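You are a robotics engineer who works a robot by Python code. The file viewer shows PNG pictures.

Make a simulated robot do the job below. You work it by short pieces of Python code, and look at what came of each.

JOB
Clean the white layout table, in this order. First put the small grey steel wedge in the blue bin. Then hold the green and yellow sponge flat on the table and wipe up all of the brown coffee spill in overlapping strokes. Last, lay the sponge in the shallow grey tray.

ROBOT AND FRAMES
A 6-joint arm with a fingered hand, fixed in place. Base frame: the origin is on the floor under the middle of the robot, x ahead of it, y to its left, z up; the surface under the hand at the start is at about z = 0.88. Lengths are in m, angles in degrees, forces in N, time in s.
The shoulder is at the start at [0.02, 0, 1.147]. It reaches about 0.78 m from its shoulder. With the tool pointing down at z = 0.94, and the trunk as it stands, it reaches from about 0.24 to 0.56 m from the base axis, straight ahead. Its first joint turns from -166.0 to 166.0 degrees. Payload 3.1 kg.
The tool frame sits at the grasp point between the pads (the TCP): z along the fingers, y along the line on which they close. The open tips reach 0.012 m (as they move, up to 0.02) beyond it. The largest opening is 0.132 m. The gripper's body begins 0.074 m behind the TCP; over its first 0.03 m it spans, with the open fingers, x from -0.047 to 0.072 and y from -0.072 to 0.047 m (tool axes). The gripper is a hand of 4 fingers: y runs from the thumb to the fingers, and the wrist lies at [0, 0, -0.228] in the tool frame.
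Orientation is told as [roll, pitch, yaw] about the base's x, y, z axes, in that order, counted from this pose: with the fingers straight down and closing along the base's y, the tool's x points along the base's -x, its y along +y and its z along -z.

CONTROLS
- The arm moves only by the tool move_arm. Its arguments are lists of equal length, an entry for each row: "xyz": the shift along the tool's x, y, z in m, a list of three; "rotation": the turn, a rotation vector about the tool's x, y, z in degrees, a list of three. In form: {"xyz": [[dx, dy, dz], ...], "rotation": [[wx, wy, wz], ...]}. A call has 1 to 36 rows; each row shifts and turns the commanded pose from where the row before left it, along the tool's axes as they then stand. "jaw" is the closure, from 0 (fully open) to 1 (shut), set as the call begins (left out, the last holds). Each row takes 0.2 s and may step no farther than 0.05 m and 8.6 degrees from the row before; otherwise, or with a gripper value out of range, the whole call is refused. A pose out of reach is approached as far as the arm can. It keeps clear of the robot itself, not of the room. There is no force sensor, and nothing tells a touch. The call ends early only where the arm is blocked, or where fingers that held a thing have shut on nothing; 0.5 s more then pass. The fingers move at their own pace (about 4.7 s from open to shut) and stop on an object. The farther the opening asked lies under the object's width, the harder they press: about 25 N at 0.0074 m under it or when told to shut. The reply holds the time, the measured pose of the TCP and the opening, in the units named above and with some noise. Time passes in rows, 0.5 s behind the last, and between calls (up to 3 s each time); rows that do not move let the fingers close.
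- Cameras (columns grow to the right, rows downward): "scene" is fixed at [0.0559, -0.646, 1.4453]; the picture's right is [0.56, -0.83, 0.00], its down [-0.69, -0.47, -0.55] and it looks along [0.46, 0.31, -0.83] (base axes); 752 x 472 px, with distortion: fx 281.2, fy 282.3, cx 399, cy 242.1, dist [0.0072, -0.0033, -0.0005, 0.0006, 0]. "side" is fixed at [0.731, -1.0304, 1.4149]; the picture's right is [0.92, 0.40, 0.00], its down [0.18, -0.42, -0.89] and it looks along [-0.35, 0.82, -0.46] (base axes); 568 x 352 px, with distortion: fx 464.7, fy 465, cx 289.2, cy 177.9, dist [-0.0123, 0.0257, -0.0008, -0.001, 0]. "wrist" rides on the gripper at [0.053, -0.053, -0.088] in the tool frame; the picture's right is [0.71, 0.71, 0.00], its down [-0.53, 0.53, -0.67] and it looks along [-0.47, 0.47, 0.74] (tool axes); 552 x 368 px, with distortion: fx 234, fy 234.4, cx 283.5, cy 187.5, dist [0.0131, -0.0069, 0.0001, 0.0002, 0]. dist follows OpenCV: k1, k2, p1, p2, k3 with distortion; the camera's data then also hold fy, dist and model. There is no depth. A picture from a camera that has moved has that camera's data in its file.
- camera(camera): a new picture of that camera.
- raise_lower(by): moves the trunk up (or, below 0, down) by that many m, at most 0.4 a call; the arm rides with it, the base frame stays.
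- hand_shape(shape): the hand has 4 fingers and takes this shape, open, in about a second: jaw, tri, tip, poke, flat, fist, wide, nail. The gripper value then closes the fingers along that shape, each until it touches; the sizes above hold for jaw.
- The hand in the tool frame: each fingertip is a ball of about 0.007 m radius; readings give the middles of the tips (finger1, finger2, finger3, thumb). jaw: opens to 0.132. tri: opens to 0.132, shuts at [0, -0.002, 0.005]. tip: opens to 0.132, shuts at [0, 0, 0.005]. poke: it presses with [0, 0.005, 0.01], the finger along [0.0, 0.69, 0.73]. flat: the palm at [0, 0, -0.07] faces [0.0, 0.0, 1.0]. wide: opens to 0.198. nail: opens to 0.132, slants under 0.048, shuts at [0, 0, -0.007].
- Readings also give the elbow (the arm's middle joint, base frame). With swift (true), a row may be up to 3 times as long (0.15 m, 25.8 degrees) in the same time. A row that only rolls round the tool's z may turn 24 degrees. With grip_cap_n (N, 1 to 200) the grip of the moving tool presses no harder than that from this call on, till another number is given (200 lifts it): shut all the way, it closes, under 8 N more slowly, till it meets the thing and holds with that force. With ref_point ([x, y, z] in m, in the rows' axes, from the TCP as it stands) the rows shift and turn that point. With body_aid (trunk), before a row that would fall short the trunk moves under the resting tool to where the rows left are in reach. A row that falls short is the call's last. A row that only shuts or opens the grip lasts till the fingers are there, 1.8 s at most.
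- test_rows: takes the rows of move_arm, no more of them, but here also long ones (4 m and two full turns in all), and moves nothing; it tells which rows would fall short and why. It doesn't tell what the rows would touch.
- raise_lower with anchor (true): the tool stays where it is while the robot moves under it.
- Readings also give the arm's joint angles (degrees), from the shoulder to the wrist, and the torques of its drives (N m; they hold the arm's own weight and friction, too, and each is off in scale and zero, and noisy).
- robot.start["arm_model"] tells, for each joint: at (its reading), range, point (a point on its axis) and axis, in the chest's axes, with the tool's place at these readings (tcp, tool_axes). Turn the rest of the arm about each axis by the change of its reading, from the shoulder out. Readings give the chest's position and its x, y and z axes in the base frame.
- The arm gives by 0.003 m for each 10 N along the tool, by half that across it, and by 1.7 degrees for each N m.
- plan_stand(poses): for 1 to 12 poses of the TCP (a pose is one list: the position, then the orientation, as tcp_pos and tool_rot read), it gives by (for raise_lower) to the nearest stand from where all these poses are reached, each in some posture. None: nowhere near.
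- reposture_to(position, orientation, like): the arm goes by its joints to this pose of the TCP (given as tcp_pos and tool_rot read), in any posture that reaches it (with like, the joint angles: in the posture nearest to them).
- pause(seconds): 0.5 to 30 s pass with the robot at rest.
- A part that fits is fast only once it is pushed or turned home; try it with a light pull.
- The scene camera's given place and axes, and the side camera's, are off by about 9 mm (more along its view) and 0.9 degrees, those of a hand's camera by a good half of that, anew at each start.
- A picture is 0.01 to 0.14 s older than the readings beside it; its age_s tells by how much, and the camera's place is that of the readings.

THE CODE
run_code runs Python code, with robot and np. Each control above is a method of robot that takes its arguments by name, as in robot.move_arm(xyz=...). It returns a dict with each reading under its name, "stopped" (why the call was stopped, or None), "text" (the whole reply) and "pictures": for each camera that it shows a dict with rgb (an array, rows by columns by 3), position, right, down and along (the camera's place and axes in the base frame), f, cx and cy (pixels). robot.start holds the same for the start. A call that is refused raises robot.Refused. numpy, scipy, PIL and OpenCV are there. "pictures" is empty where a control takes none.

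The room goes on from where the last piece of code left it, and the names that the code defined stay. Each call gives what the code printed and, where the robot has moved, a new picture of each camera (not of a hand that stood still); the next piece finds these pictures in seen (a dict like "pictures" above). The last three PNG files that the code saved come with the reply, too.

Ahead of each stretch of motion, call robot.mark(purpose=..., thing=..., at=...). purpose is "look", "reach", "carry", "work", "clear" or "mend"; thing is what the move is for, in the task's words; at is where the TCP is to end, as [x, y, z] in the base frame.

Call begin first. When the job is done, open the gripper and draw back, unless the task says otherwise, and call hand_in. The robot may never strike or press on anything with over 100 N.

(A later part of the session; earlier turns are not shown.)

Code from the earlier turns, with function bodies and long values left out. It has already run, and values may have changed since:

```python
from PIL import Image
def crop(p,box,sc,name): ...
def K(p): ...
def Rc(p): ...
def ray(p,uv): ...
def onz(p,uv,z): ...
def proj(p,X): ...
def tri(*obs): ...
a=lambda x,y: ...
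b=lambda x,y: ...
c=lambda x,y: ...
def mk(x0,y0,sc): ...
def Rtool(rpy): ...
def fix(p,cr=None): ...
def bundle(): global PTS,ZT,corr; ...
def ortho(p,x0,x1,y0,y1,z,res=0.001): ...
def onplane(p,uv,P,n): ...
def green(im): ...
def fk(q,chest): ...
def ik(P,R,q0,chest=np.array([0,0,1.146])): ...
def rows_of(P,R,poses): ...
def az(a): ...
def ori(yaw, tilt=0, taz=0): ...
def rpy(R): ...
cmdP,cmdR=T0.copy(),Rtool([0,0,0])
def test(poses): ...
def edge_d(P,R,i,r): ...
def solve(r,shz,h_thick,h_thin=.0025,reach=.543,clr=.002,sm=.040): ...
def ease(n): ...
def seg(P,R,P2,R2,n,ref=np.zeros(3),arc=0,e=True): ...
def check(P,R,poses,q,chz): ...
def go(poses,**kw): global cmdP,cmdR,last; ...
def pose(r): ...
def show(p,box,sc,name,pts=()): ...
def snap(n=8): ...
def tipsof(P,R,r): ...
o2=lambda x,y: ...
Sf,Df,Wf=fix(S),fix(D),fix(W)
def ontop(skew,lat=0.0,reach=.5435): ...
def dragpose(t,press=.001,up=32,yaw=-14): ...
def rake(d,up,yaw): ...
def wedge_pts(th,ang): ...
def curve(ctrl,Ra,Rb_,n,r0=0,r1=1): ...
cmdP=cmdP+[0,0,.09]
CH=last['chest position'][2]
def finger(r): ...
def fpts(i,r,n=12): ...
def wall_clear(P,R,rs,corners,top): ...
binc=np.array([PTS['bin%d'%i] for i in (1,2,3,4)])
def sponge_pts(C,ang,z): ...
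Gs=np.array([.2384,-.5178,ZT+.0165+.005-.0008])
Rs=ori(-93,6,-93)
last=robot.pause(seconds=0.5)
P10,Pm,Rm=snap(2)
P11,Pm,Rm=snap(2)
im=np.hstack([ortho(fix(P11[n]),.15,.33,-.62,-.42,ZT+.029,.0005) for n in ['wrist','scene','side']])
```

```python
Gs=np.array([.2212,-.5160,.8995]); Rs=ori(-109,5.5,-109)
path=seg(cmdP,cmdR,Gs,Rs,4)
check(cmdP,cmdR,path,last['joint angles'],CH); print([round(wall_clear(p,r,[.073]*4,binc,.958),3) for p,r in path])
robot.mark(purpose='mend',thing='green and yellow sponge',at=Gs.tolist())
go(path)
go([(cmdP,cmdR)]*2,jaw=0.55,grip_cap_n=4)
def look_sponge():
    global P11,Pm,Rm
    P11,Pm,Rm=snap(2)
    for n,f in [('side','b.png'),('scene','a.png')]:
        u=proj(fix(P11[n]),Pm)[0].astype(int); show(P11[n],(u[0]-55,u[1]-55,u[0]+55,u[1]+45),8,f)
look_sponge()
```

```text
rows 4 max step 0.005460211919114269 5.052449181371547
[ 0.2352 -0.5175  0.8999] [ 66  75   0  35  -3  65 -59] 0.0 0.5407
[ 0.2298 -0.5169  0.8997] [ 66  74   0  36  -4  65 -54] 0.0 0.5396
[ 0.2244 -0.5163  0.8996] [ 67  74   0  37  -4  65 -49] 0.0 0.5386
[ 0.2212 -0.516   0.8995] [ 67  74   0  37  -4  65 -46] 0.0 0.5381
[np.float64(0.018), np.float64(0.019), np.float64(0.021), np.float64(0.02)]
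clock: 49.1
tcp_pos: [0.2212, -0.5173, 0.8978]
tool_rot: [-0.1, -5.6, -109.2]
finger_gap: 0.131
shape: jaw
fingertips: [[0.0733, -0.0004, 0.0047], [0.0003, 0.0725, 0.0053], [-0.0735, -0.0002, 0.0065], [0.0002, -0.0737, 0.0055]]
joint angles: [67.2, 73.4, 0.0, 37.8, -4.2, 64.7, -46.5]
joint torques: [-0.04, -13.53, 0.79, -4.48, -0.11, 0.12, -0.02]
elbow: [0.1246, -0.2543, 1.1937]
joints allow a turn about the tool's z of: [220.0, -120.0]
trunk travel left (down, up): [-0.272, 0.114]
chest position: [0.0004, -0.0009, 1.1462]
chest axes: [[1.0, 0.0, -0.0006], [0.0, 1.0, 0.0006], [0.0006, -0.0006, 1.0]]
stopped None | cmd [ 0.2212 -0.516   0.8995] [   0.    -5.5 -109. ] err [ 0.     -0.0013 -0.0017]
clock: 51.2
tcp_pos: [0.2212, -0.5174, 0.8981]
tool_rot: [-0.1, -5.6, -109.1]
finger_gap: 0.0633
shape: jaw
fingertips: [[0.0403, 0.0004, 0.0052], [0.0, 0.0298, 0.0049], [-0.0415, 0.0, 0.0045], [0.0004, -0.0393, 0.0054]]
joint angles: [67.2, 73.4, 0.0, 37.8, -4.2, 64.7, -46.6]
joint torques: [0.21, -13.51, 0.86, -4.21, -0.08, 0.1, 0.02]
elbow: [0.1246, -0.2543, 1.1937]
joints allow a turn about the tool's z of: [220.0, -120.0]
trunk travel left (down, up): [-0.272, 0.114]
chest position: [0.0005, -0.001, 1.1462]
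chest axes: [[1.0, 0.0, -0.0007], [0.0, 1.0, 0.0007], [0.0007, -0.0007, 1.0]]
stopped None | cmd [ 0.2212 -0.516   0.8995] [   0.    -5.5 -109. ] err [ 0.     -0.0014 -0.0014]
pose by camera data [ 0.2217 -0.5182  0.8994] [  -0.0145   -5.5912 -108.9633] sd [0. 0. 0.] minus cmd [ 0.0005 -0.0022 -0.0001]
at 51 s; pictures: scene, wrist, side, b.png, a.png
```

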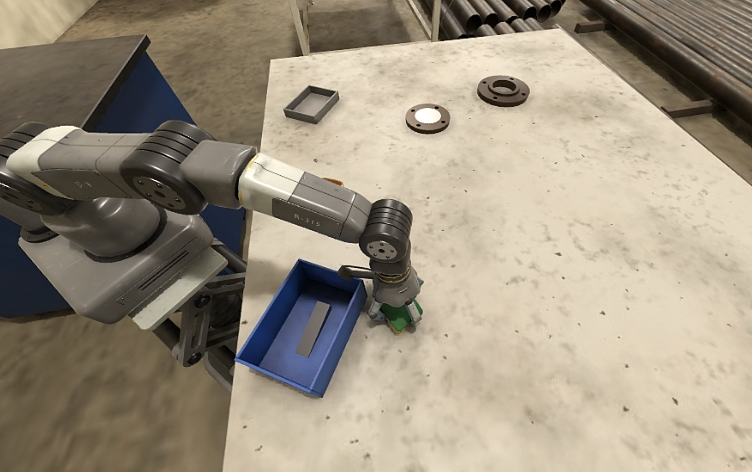

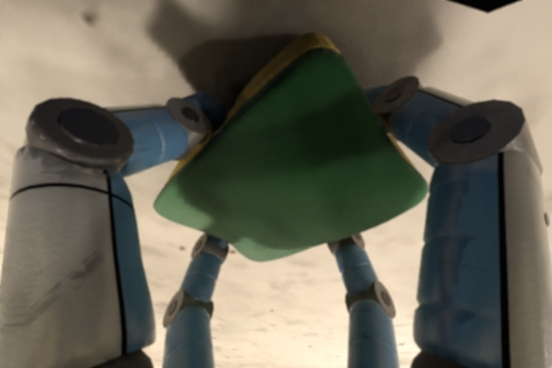

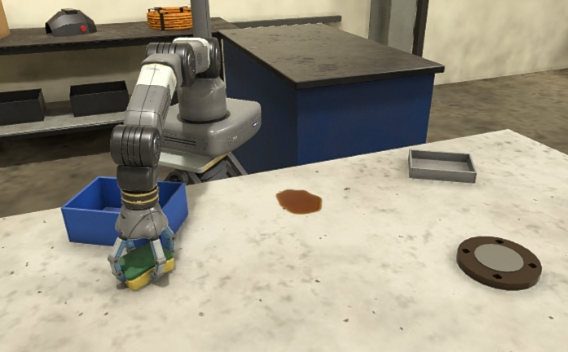

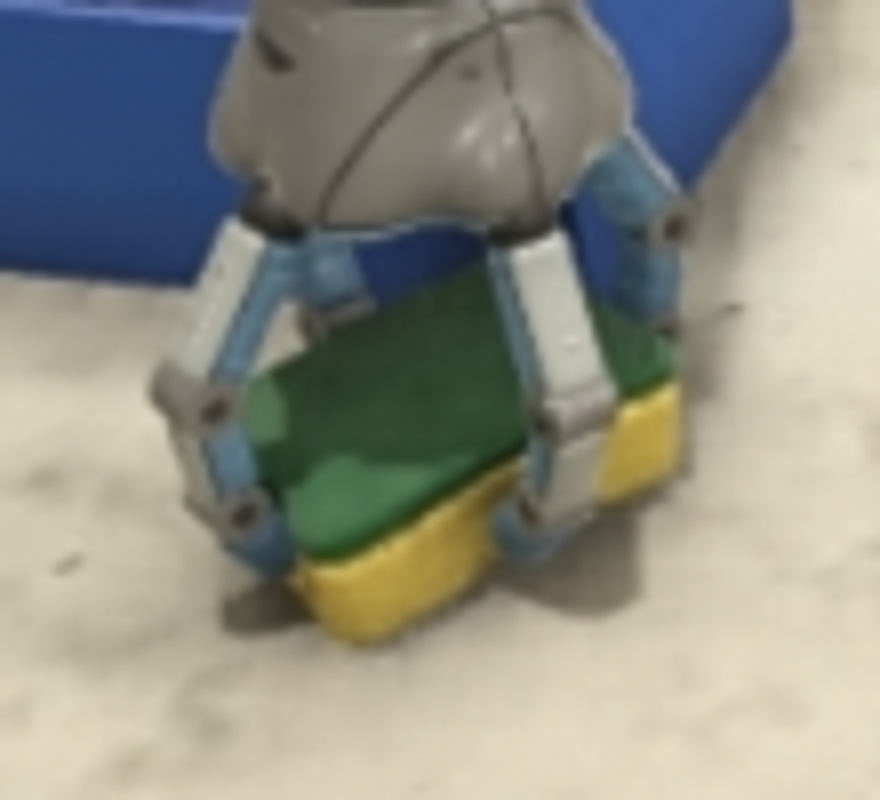

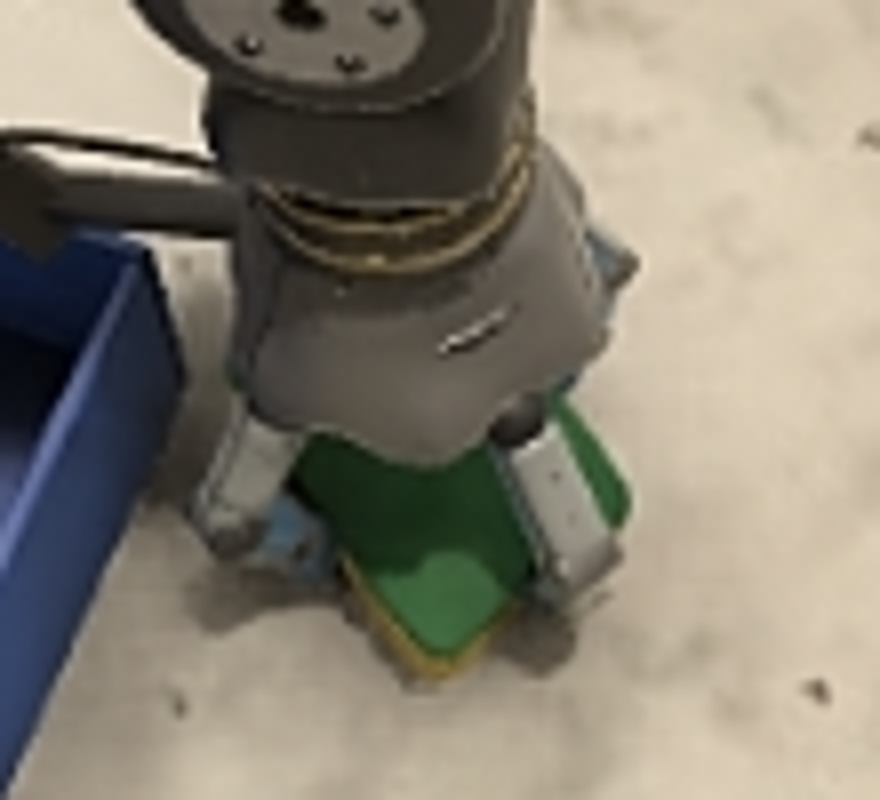

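```python
BX=(.22,.54,-.32,0.0)
def brown(im,thr=55):
    im=im.astype(int); return (im[...,0]-im[...,2]>thr)&(im[...,2]<.55*im[...,0])
im=ortho(Sf,*BX,ZT,.0005); m=brown(im); ys,xs=np.nonzero(m); SP=np.c_[BX[0]+xs*.0005,BX[3]-ys*.0005]
C=SP.mean(0); print(C,len(SP)*.25e-2,'cm2')
for a_ in [-60,-45,-35,-25,-10]:
    u=az(a_)[:2];v=az(a_+90)[:2]; print(a_,((SP-C)@u).min().round(3),((SP-C)@u).max().round(3),((SP-C)@v).min().round(3),((SP-C)@v).max().round(3))
look_sponge(); show(P11['wrist'],(100,0,460,280),3,'c.png')
```

```text
[ 0.3729 -0.1605] 90.925 cm2
-60 -0.059 0.058 -0.05 0.053
-45 -0.062 0.058 -0.046 0.052
-35 -0.063 0.061 -0.048 0.051
-25 -0.062 0.062 -0.049 0.048
-10 -0.062 0.061 -0.053 0.051
pose by camera data [ 0.2217 -0.5182  0.8994] [  -0.0145   -5.5912 -108.9633] sd [0. 0. 0.] minus cmd [ 0.0005 -0.0022 -0.0001]
at 51 s; pictures: b.png, a.png, c.png
```

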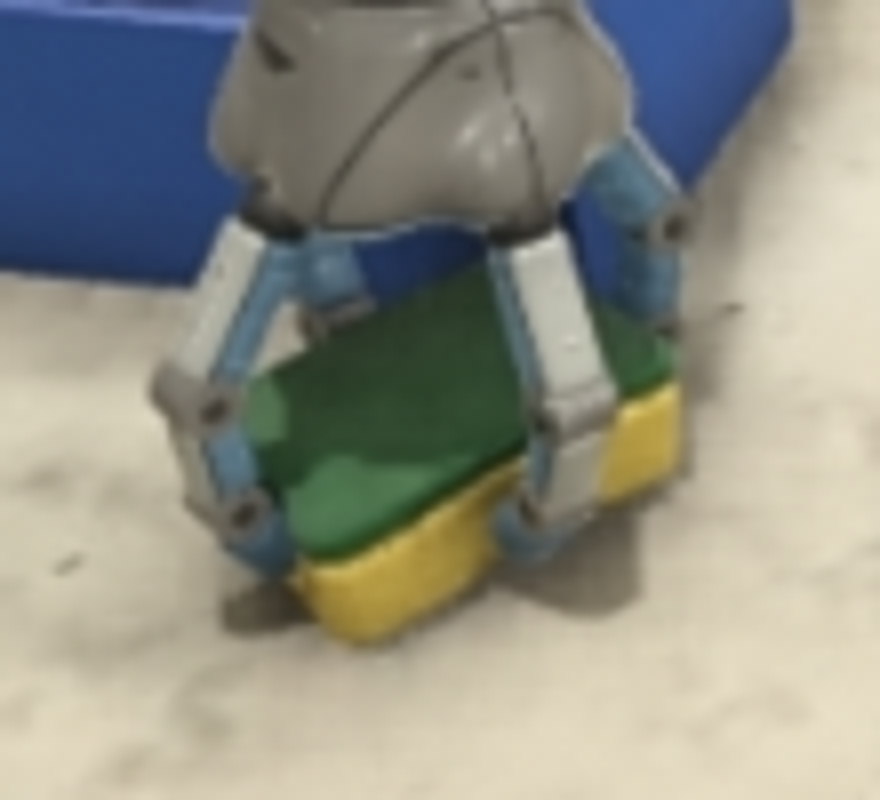

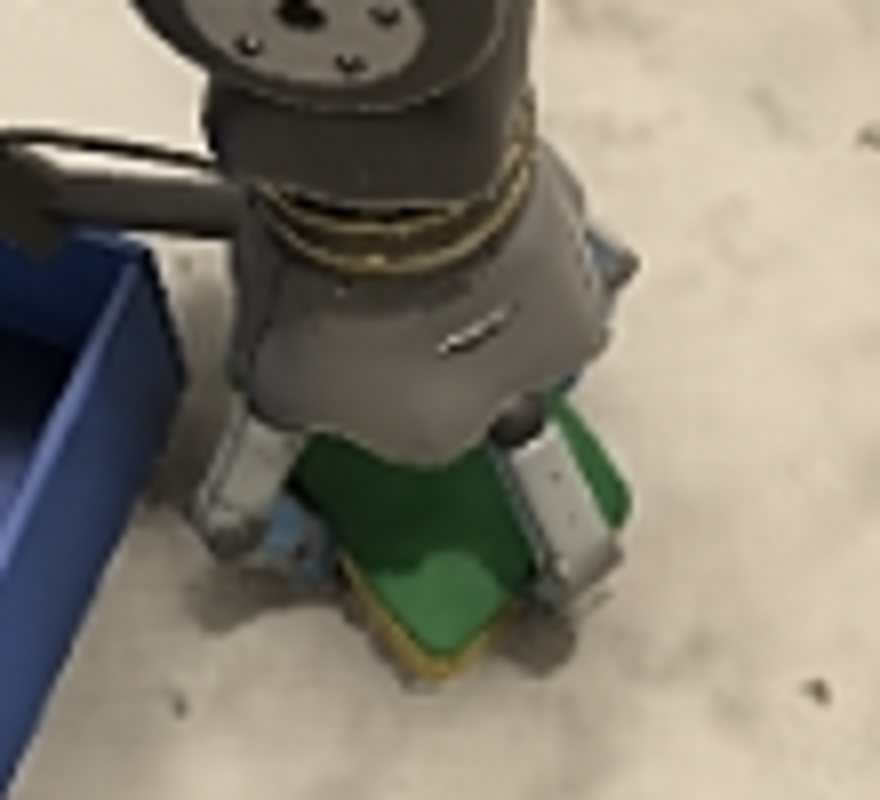

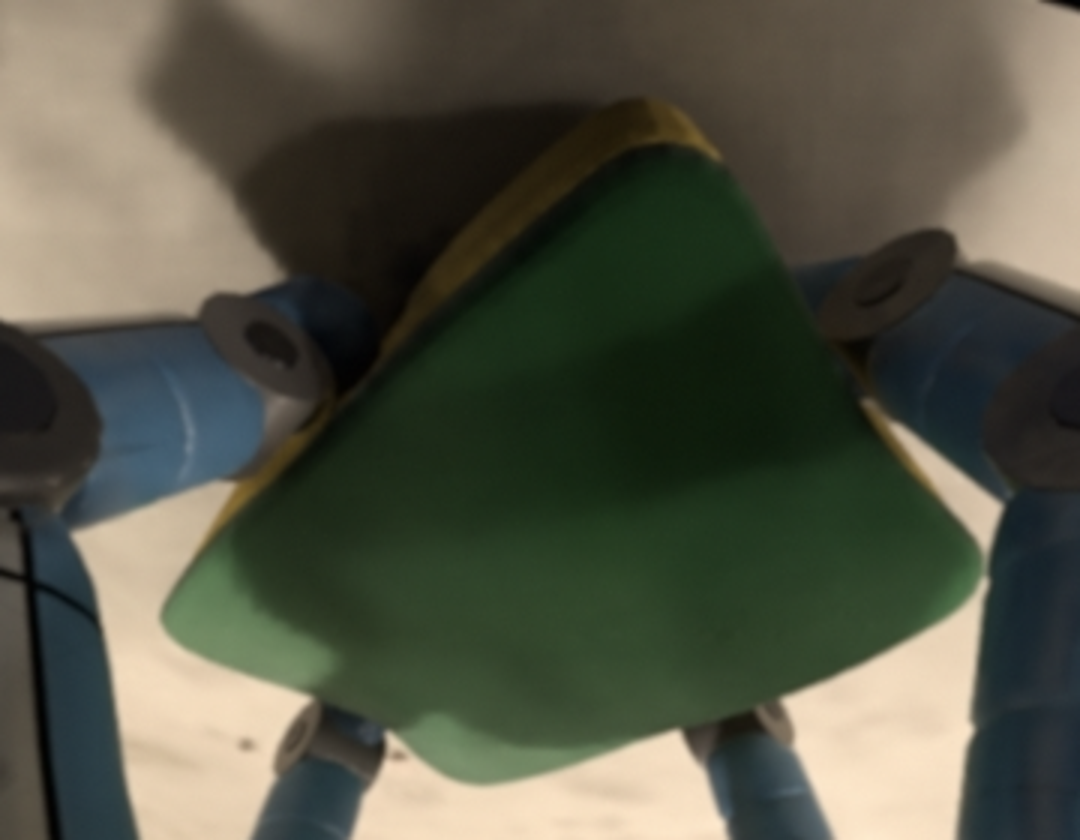

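```python
C3=np.r_[C,0]; U,V=az(-35),az(55); Rw=ori(-35,5.5,-35)
def wp_(u,v,z): return C3+U*u+V*(v+.004)+[0,0,z]   # sponge sits 4 mm toward the thumb
St=wp_(.038,-.095,.912)
path=curve([cmdP,cmdP+[.003,.003,.05],[.335,-.45,.965],np.r_[St[:2],.96],St],cmdR,Rw,16,.1,.9)
check(cmdP,cmdR,path,last['joint angles'],CH); cl=[round(wall_clear(p,r,[.045]*4,binc,.958),3) for p,r in path]; print(min(cl))
robot.mark(purpose='carry',thing='green and yellow sponge',at=wp_(.038,-.095,.897).tolist())
if min(cl)>.012:
    go(path); look_sponge()
```

```text
rows 16 max step 0.030909589308470552 7.773071289062507
[ 0.2223 -0.5151  0.9092] [ 67  72   0  38  -4  66 -46] 0.0 0.5375
[ 0.2266 -0.5123  0.9233] [ 66  70   0  39  -4  67 -46] 0.0 0.5365
[ 0.237  -0.5061  0.9386] [ 65  68   0  41  -4  67 -47] 0.0 0.5349
[ 0.2543 -0.496   0.9504] [ 63  66   0  43  -4  67 -51] 0.0 0.5325
[ 0.2765 -0.4833  0.9568] [ 61  64   0  44  -3  67 -55] 0.0 0.5306
[ 0.2995 -0.4666  0.9599] [ 58  62   0  47  -3  66 -59] 0.0 0.5269
[ 0.3181 -0.4431  0.962 ] [ 55  59   0  54  -3  62 -64] 0.0 0.5164
[ 0.3311 -0.415   0.963 ] [ 52  54   0  63  -2  58 -69] 0.0 0.5006
[ 0.339  -0.3852  0.9631] [ 50  49   0  72  -2  54 -74] 0.0 0.4816
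[ 0.3432 -0.3553  0.9625] [ 47  45   0  80  -1  50 -80] 0.0 0.4615
[ 0.3457 -0.3268  0.9607] [ 45  42   0  87  -1  46 -85] 0.0 0.4423
[ 0.348  -0.3009  0.9561] [ 42  39   0  93   0  43 -89] 0.0 0.4256
[ 0.3499 -0.2793  0.9477] [ 40  38   0  97   0  39 -94] 0.0 0.4121
[ 0.3512 -0.2643  0.9352] [ 39  39   0 100   1  36 -94] 0.0 0.403
[ 0.3517 -0.2579  0.9217] [ 38  40   0 101   0  34 -93] 0.0 0.3992
[ 0.3518 -0.2568  0.912 ] [ 38  41   0 101   0  32 -93] 0.0 0.3986
0.028
clock: 55.6
tcp_pos: [0.3505, -0.2568, 0.9124]
tool_rot: [0.1, -5.3, -35.2]
finger_gap: 0.0586
shape: jaw
fingertips: [[0.0372, 0.0007, 0.0053], [0.0002, 0.0287, 0.0042], [-0.0391, -0.0002, 0.0049], [0.0001, -0.0361, 0.0053]]
joint angles: [38.2, 40.8, 0.0, 101.4, 0.9, 32.5, -93.7]
joint torques: [0.33, -10.23, 0.77, -3.21, -0.04, 0.04, 0.03]
elbow: [0.1788, -0.1268, 1.3325]
joints allow a turn about the tool's z of: [260.0, -80.0]
trunk travel left (down, up): [-0.272, 0.114]
chest position: [0.0006, -0.0005, 1.1463]
chest axes: [[1.0, 0.0, -0.0011], [0.0, 1.0, 0.0], [0.0011, 0.0, 1.0]]
stopped None | cmd [ 0.3518 -0.2568  0.912 ] [  0.   -5.5 -35. ] err [-0.0013  0.      0.0004]
pose by camera data [ 0.3504 -0.2581  0.9126] [  0.1236  -5.3828 -35.183 ] sd [0. 0. 0.] minus cmd [-0.0014 -0.0012  0.0006]
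at 56 s; pictures: scene, wrist, side, b.png, a.png
```

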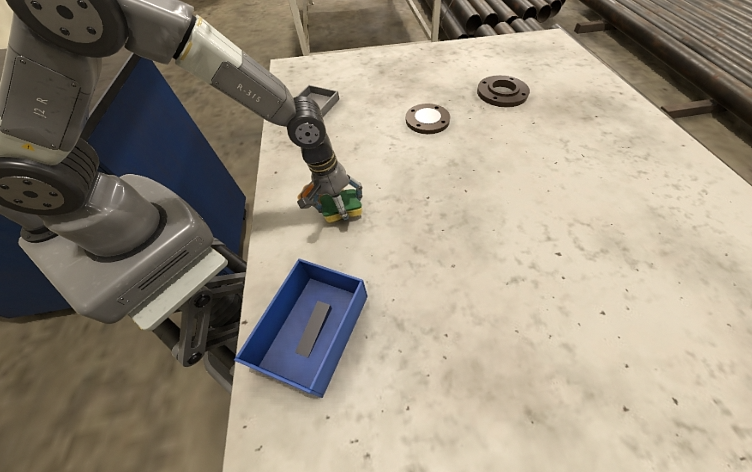

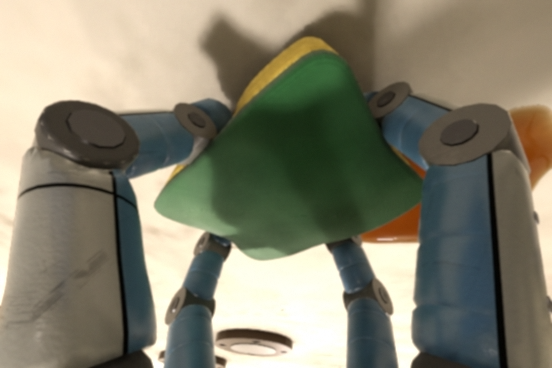

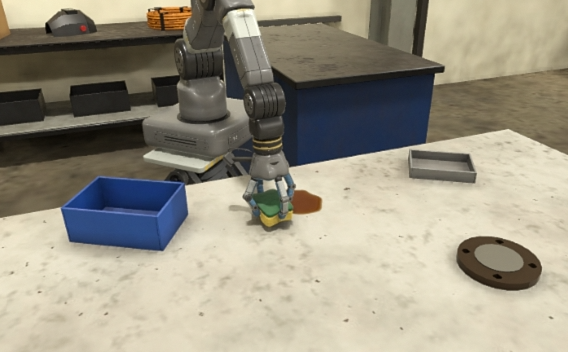

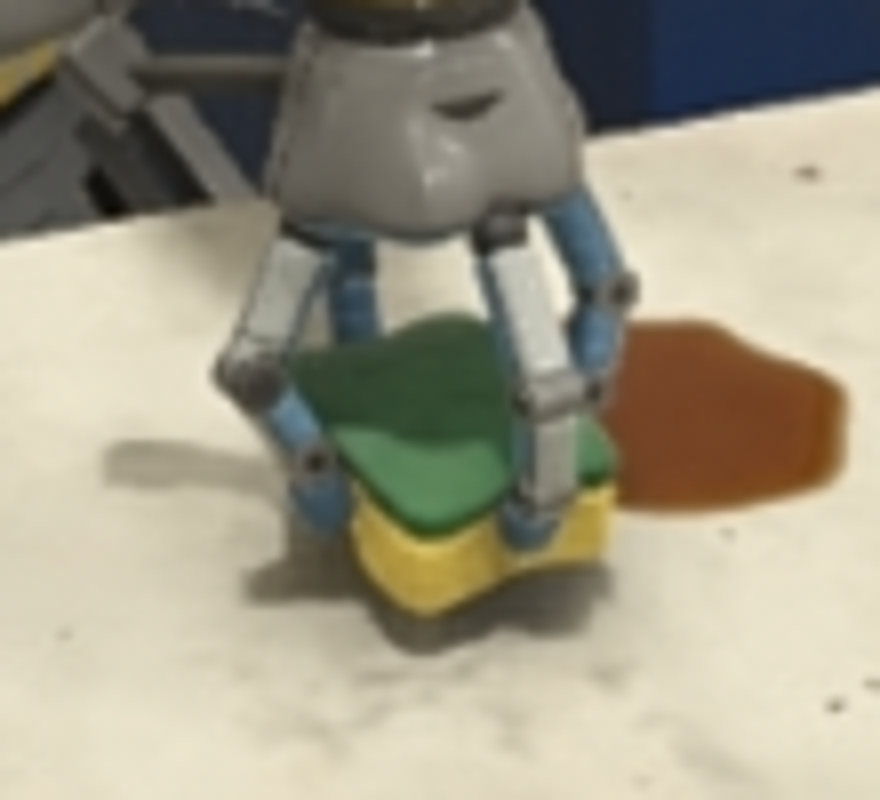

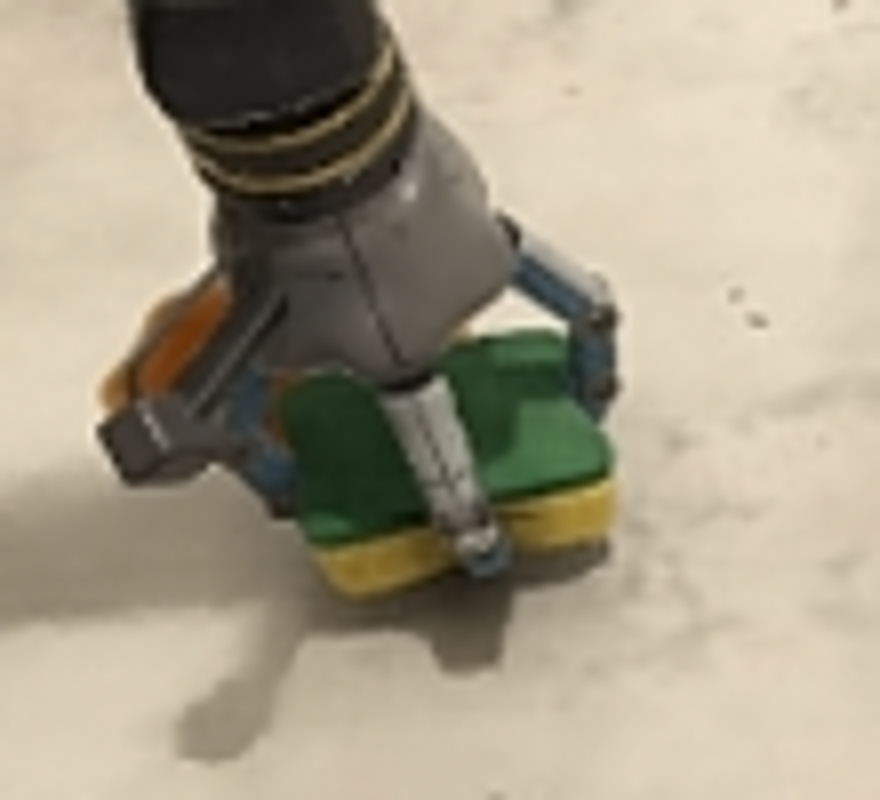

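```python
Rw=ori(-35,3.5,-35); ZW=.8948
robot.mark(purpose='work',thing='brown coffee spill',at=wp_(.038,.095,ZW).tolist())
p1=seg(cmdP,cmdR,wp_(.038,-.095,ZW),Rw,3)
go(p1+seg(*p1[-1],wp_(.038,.095,ZW),Rw,16)); look_sponge()
def look_spill(P): 
    Image.fromarray(np.hstack([ortho(fix(P[n]),*BX,ZT,.0006) for n in ['scene','side']])).save('c.png')
look_spill(P11)
```

```text
clock: 59.9
tcp_pos: [0.4612, -0.101, 0.8966]
tool_rot: [0.1, -3.8, -35.0]
finger_gap: 0.0582
shape: jaw
fingertips: [[0.0372, 0.0007, 0.0053], [-0.0007, 0.0275, 0.0056], [-0.0391, -0.0002, 0.0049], [0.0001, -0.0361, 0.0053]]
joint angles: [12.2, 49.1, 0.0, 88.4, -2.3, 39.0, -65.3]
joint torques: [0.6, -11.03, 0.75, -2.81, 0.1, 0.07, -0.02]
elbow: [0.2432, -0.0481, 1.3037]
joints allow a turn about the tool's z of: [230.0, -100.0]
trunk travel left (down, up): [-0.272, 0.114]
chest position: [0.0009, 0.0, 1.1463]
chest axes: [[1.0, 0.0, -0.0013], [0.0, 1.0, -0.0004], [0.0013, 0.0004, 1.0]]
stopped None | cmd [ 0.4608 -0.1012  0.8948] [  0.   -3.5 -35. ] err [0.0004 0.0002 0.0018]
pose by camera data [ 0.4606 -0.1013  0.8957] [  0.0141  -3.9244 -35.1621] sd [0. 0. 0.] minus cmd [-0.0002 -0.0001  0.0009]
at 60 s; pictures: scene, wrist, side, b.png, a.png, c.png
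```

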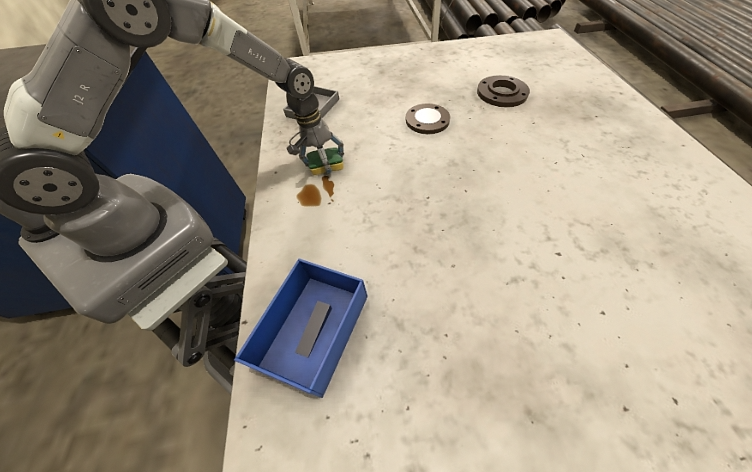

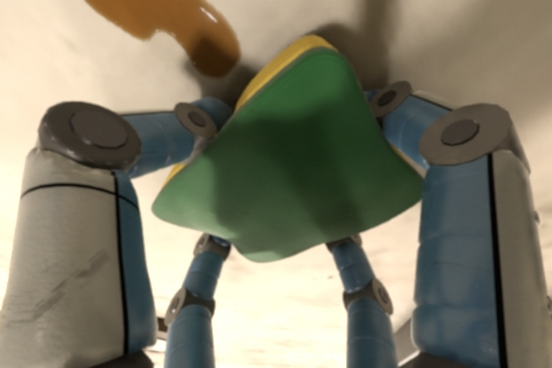

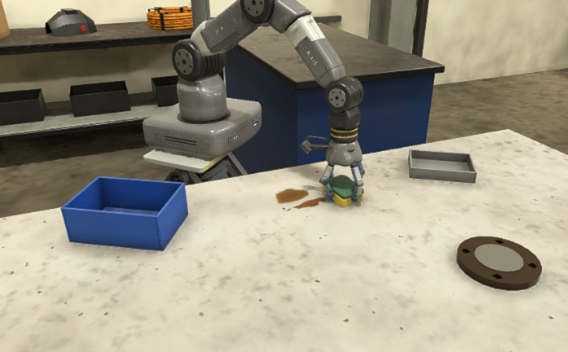

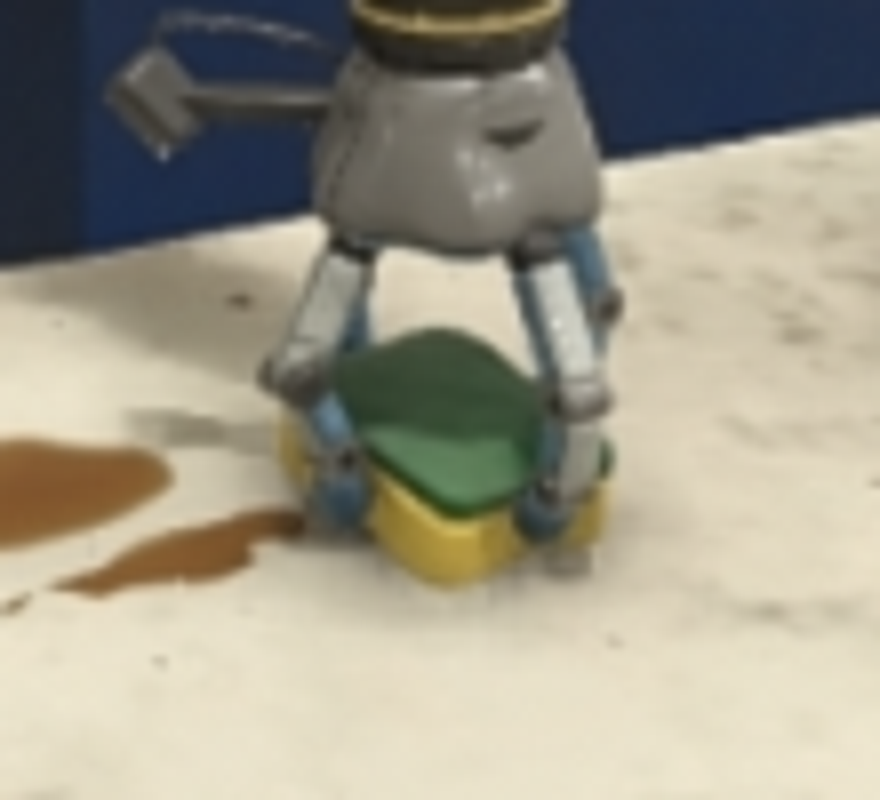

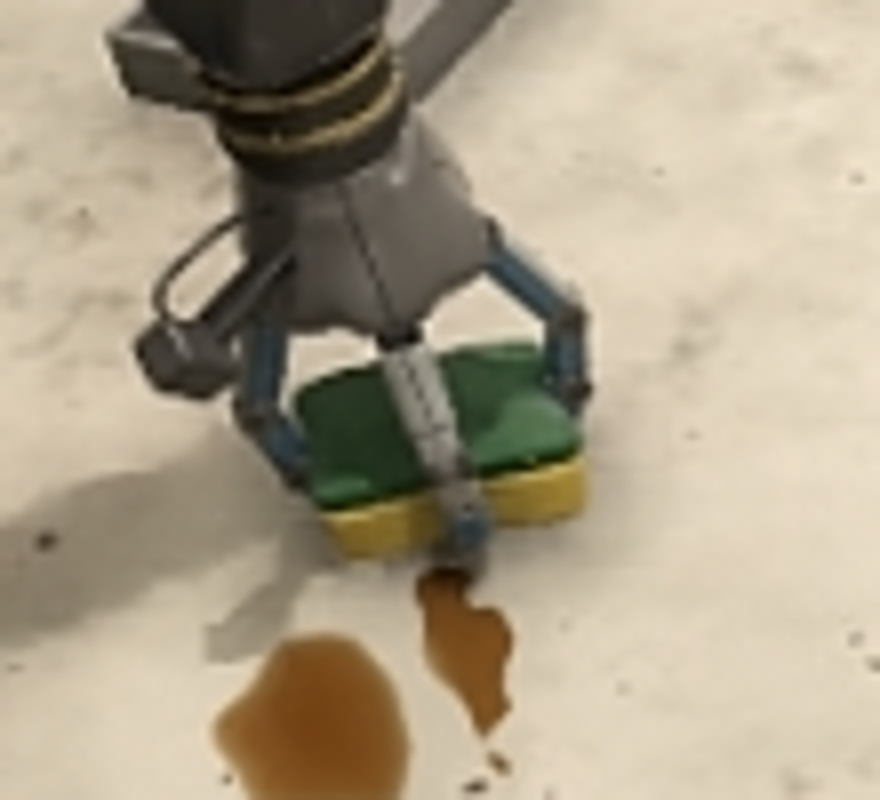

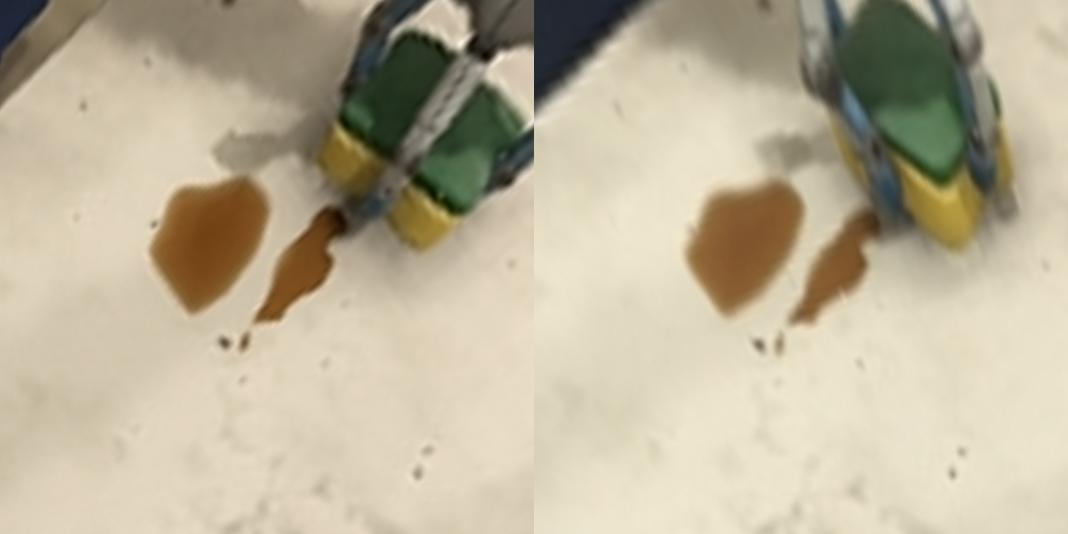

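```python
Rw=ori(-35,2.5,-35); ZW=.8933
robot.mark(purpose='work',thing='brown coffee spill',at=wp_(.005,-.095,ZW).tolist())
path=curve([cmdP,wp_(.005,.10,ZW),wp_(.005,.06,ZW),wp_(.005,-.095,ZW)],cmdR,Rw,20,0,.15)
go(path); look_sponge(); look_spill(P11)
```

```text
clock: 64.4
tcp_pos: [0.3237, -0.2375, 0.896]
tool_rot: [0.0, -2.6, -35.3]
finger_gap: 0.0582
shape: jaw
fingertips: [[0.0372, 0.0007, 0.0053], [-0.0008, 0.027, 0.0049], [-0.0383, -0.0009, 0.0051], [0.0001, -0.0361, 0.0053]]
joint angles: [38.2, 40.2, 0.0, 107.8, 0.4, 29.3, -93.4]
joint torques: [0.6, -8.58, 0.83, -2.45, -0.23, 0.26, 0.1]
elbow: [0.181, -0.1264, 1.337]
joints allow a turn about the tool's z of: [260.0, -80.0]
trunk travel left (down, up): [-0.272, 0.114]
chest position: [0.0005, -0.0001, 1.1463]
chest axes: [[1.0, 0.0, -0.0009], [0.0, 1.0, -0.0003], [0.0009, 0.0003, 1.0]]
stopped None | cmd [ 0.3248 -0.2379  0.8933] [  0.   -2.5 -35. ] err [-0.0011  0.0004  0.0027]
pose by camera data [ 0.3229 -0.2376  0.8951] [  0.029   -2.7979 -35.2301] sd [0. 0. 0.] minus cmd [-0.0018  0.0003  0.0018]
at 64 s; pictures: scene, wrist, side, b.png, a.png, c.png
```

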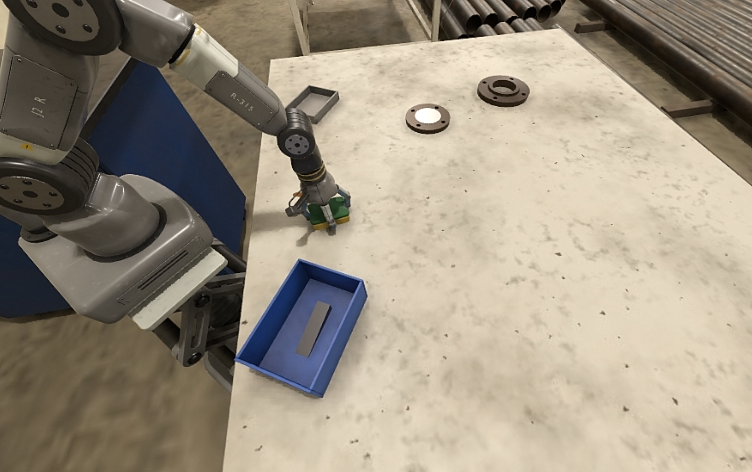

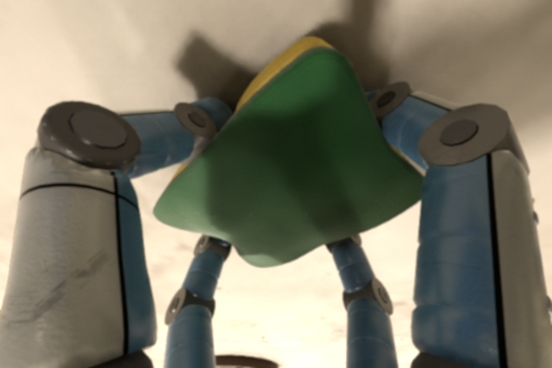

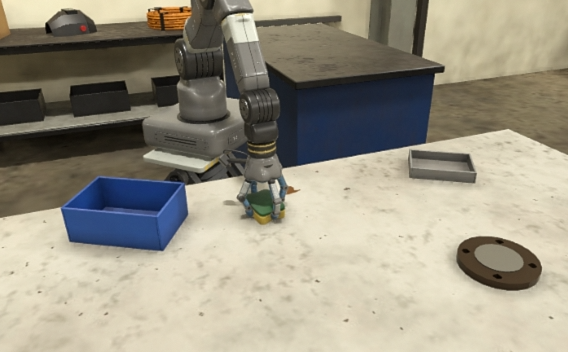

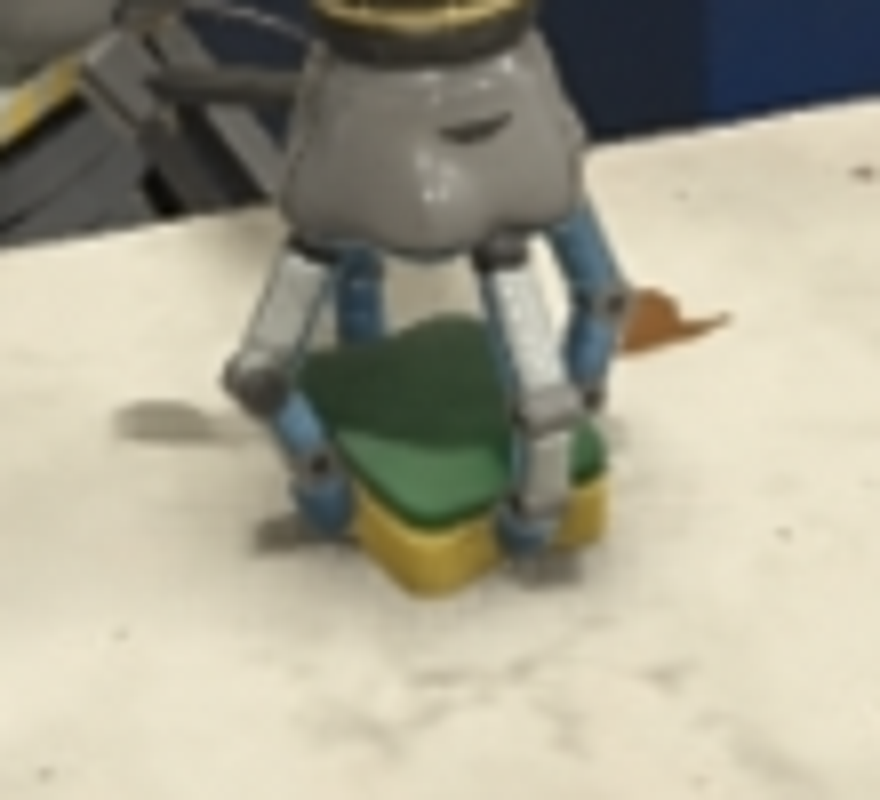

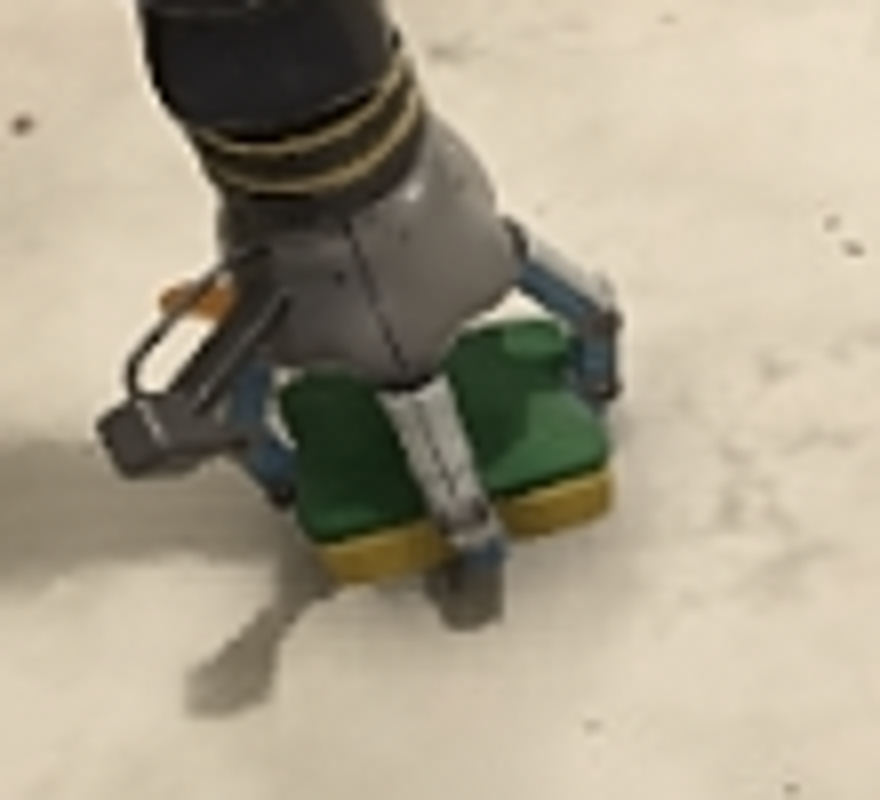

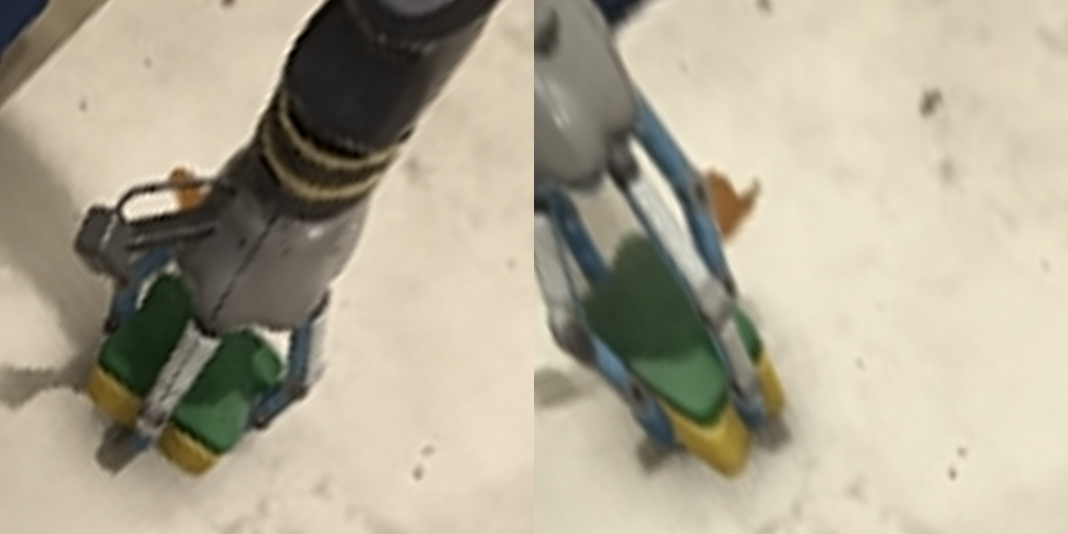

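```python
ZW=.8928
robot.mark(purpose='work',thing='brown coffee spill',at=wp_(-.04,.095,ZW).tolist())
path=curve([cmdP,wp_(-.04,-.10,ZW),wp_(-.04,-.06,ZW),wp_(-.04,.095,ZW)],cmdR,Rw,21,0,.15)
go(path); look_sponge(); look_spill(P11)
```

```text
clock: 69.1
tcp_pos: [0.395, -0.057, 0.8951]
tool_rot: [-0.1, -2.4, -35.2]
finger_gap: 0.0606
shape: jaw
fingertips: [[0.0389, 0.0002, 0.0053], [0.0003, 0.028, 0.005], [-0.0394, -0.0001, 0.0061], [-0.0011, -0.0377, 0.0059]]
joint angles: [7.9, 39.7, 0.0, 108.9, -2.5, 29.2, -60.6]
joint torques: [-0.45, -7.32, 0.81, -2.13, 0.28, -0.25, 0.0]
elbow: [0.2213, -0.0294, 1.3376]
joints allow a turn about the tool's z of: [230.0, -110.0]
trunk travel left (down, up): [-0.272, 0.114]
chest position: [0.0014, 0.0, 1.1464]
chest axes: [[1.0, 0.0, -0.0005], [0.0, 1.0, -0.0003], [0.0005, 0.0003, 1.0]]
stopped None | cmd [ 0.3969 -0.0565  0.8928] [  0.   -2.5 -35. ] err [-0.0019 -0.0005  0.0023]
pose by camera data [ 0.3958 -0.0571  0.8941] [ -0.0809  -2.5392 -35.234 ] sd [0. 0. 0.] minus cmd [-0.0011 -0.0006  0.0013]
at 69 s; pictures: scene, wrist, side, b.png, a.png, c.png
```

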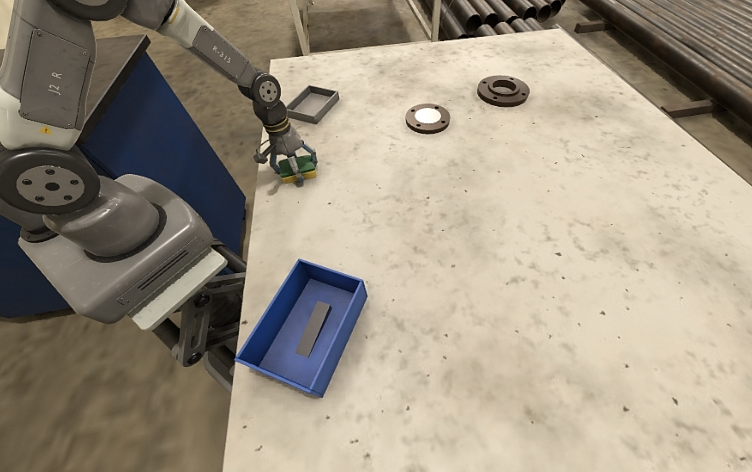

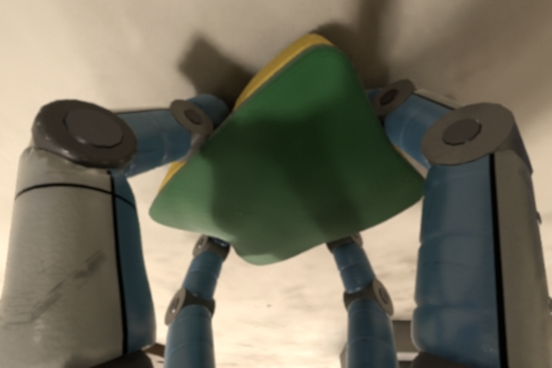

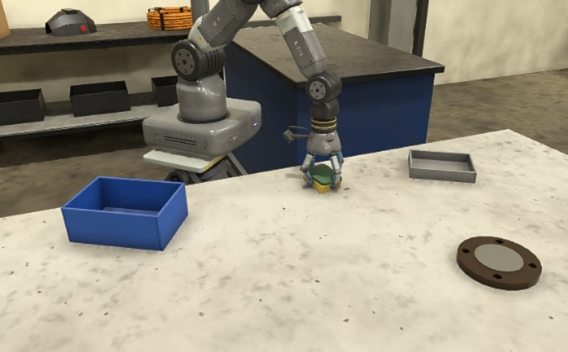

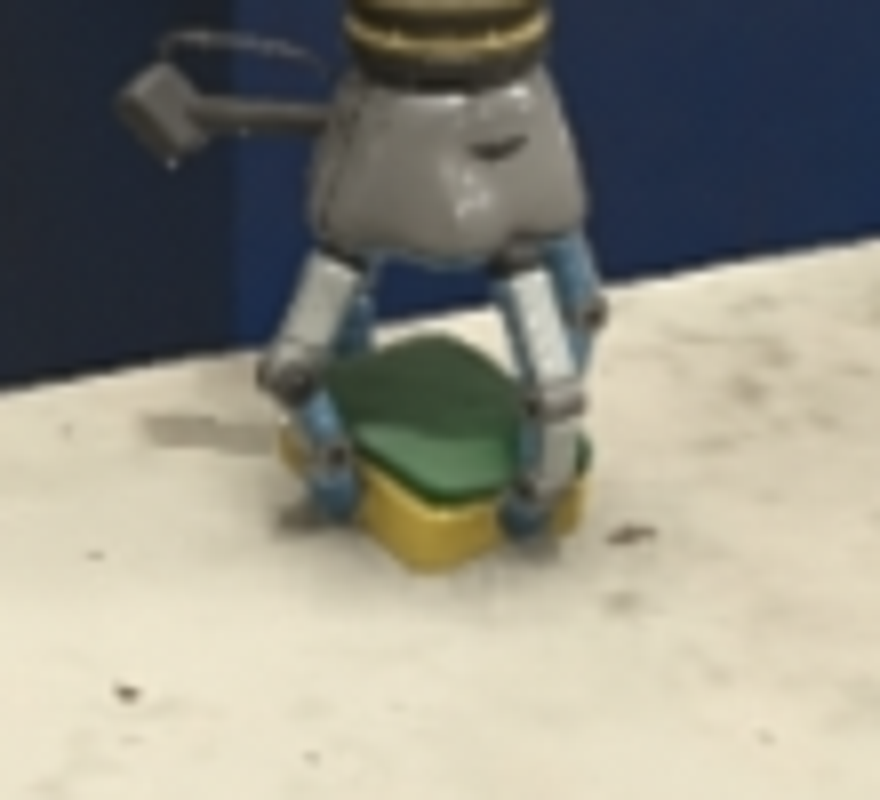

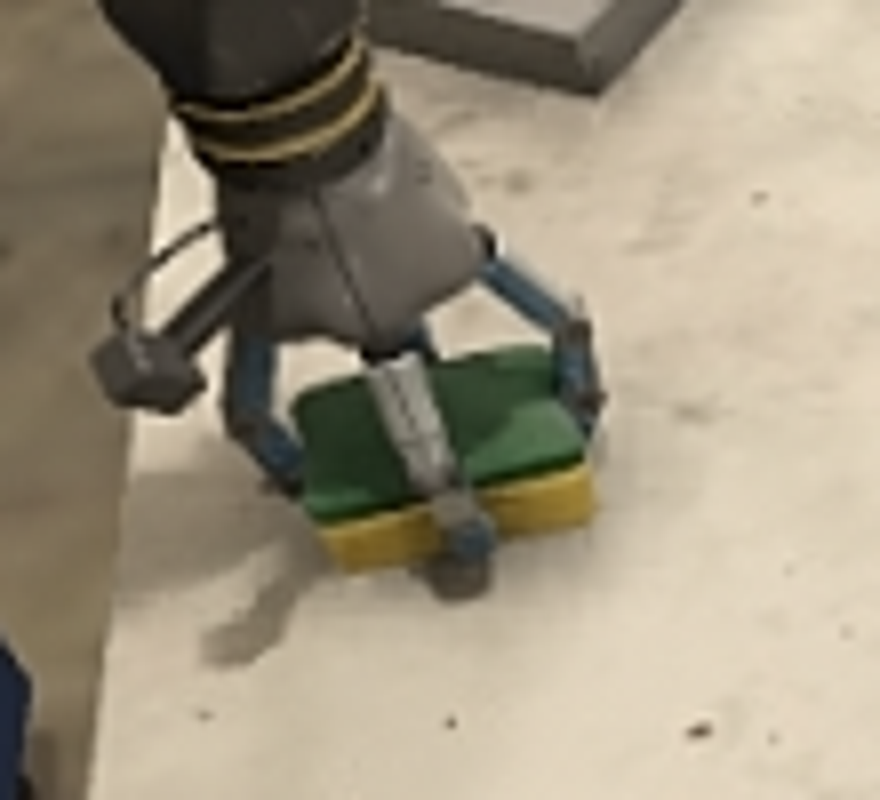

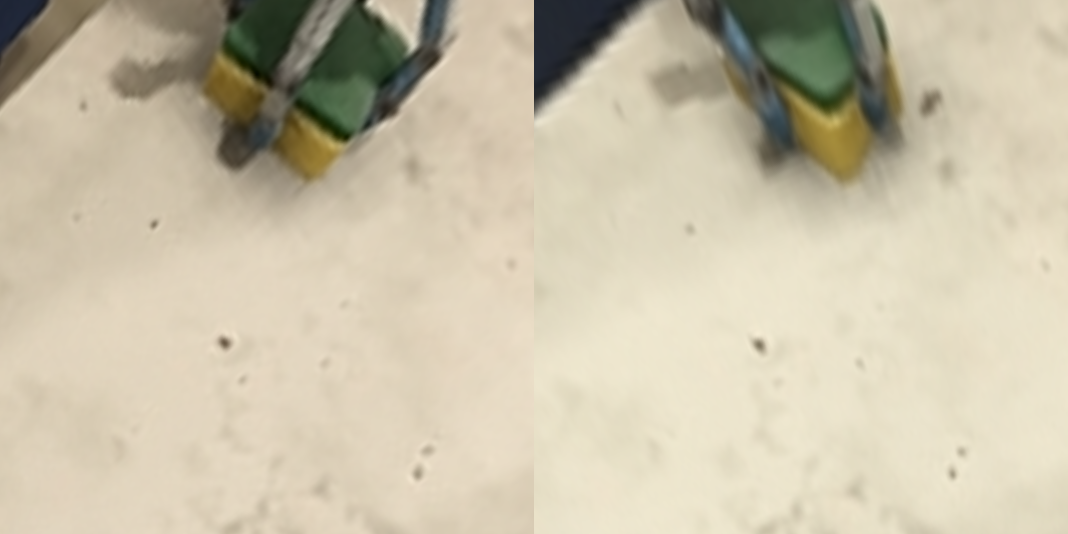

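```python
trc=np.array([PTS['t%d'%i] for i in (1,2,3,4)]); TC=trc.mean(0); print(TC)
Rt=ori(12.4,26.5,12.4); Pt=np.r_[TC[:2],.917]+az(102.4)*.002
path=curve([cmdP,cmdP+[.003,.003,.055],[.56,.07,.985],np.r_[Pt[:2],.98],np.r_[Pt[:2],.955]],cmdR,Rt,16,.08,.85)
check(cmdP,cmdR,path,last['joint angles'],CH); cl=[round(wall_clear(p,r,[.04]*4,trc,.908),3) for p,r in path]; print(min(cl))
robot.mark(purpose='carry',thing='green and yellow sponge',at=Pt.tolist())
if min(cl)>.012:
    go(path); look_sponge()
    BX=(.2,.6,-.34,.06)
    top=np.hstack([ortho(p,*BX,ZT,.0008) for p in [Sf,Df]]); bot=np.hstack([ortho(fix(P11[n]),*BX,ZT,.0008) for n in ['scene','side']])
    Image.fromarray(np.vstack([top,bot])).save('c.png')
    show(P11['wrist'],(0,0,552,368),2,'a.png',trc)
```

```text
[0.6508 0.1306 0.9078]
rows 16 max step 0.03048270476237853 5.76392451498713
[ 0.3981 -0.0555  0.9023] [  8  39   0 108  -2  31 -61] 0.0 0.3746
[ 0.4023 -0.052   0.9161] [  7  38   0 107  -2  33 -60] 0.0 0.378
[ 0.4118 -0.0446  0.9311] [  6  36   0 106  -2  35 -61] 0.0 0.3814
[ 0.4265 -0.0331  0.9445] [  4  35   0 104  -2  35 -63] 0.0 0.3873
[ 0.4453 -0.0185  0.9551] [  2  35   0 102  -2  36 -65] 0.0 0.3967
[ 0.4667 -0.0019  0.9629] [ -1  36   0  98  -3  36 -68] 0.0 0.4084
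[0.4898 0.0159 0.9686] [ -3  38   0  94  -3  36 -71] 0.0 0.4218
[0.5137 0.0341 0.9736] [ -5  40   0  89  -2  35 -74] 0.0 0.4364
[0.5378 0.0523 0.9778] [ -6  43   0  83  -2  36 -78] 0.0 0.4519
[0.5616 0.07   0.9809] [ -8  46   0  77  -1  36 -82] 0.0 0.4679
[0.5844 0.0866 0.9826] [ -9  50   0  71   0  36 -87] 0.0 0.4838
[0.6056 0.1016 0.9825] [-10  54   0  63   1  37 -91] 0.0 0.499
[0.6244 0.1146 0.98  ] [-10  59   0  54   1  40 -93] 0.0 0.5159
[0.6395 0.125  0.9741] [-11  66   0  42   1  45 -92] 0.0 0.5322
[0.6485 0.1312 0.9643] [-12  72   0  33   0  49 -91] 0.0 0.5417
[0.6504 0.1325 0.955 ] [-12  74   0  30   0  50 -91] 0.0 0.5435
0.037
clock: 73.6
tcp_pos: [0.65, 0.1321, 0.9553]
tool_rot: [-0.3, -26.6, 12.5]
finger_gap: 0.0618
shape: jaw
fingertips: [[0.0399, 0.0, 0.0058], [0.0003, 0.0298, 0.0052], [-0.0414, -0.0002, 0.0055], [-0.0011, -0.0377, 0.0059]]
joint angles: [-11.8, 71.3, 0.0, 34.7, 0.2, 47.3, -90.7]
joint torques: [0.4, -14.25, 0.9, -4.77, -0.07, -0.23, -0.01]
elbow: [0.2854, 0.0541, 1.2019]
joints allow a turn about the tool's z of: [260.0, -80.0]
trunk travel left (down, up): [-0.272, 0.114]
chest position: [0.0016, 0.0005, 1.1463]
chest axes: [[1.0, 0.0, -0.0017], [0.0, 1.0, -0.001], [0.0017, 0.001, 1.0]]
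stopped None | cmd [0.6504 0.1325 0.955 ] [  0.  -26.5  12.4] err [-0.0004 -0.0004  0.0003]
pose by camera data [0.6504 0.1325 0.9557] [ -0.0963 -26.6219  12.516 ] sd [0. 0. 0.] minus cmd [0.0001 0.     0.0007]
at 74 s; pictures: scene, wrist, side, b.png, c.png, a.png
```

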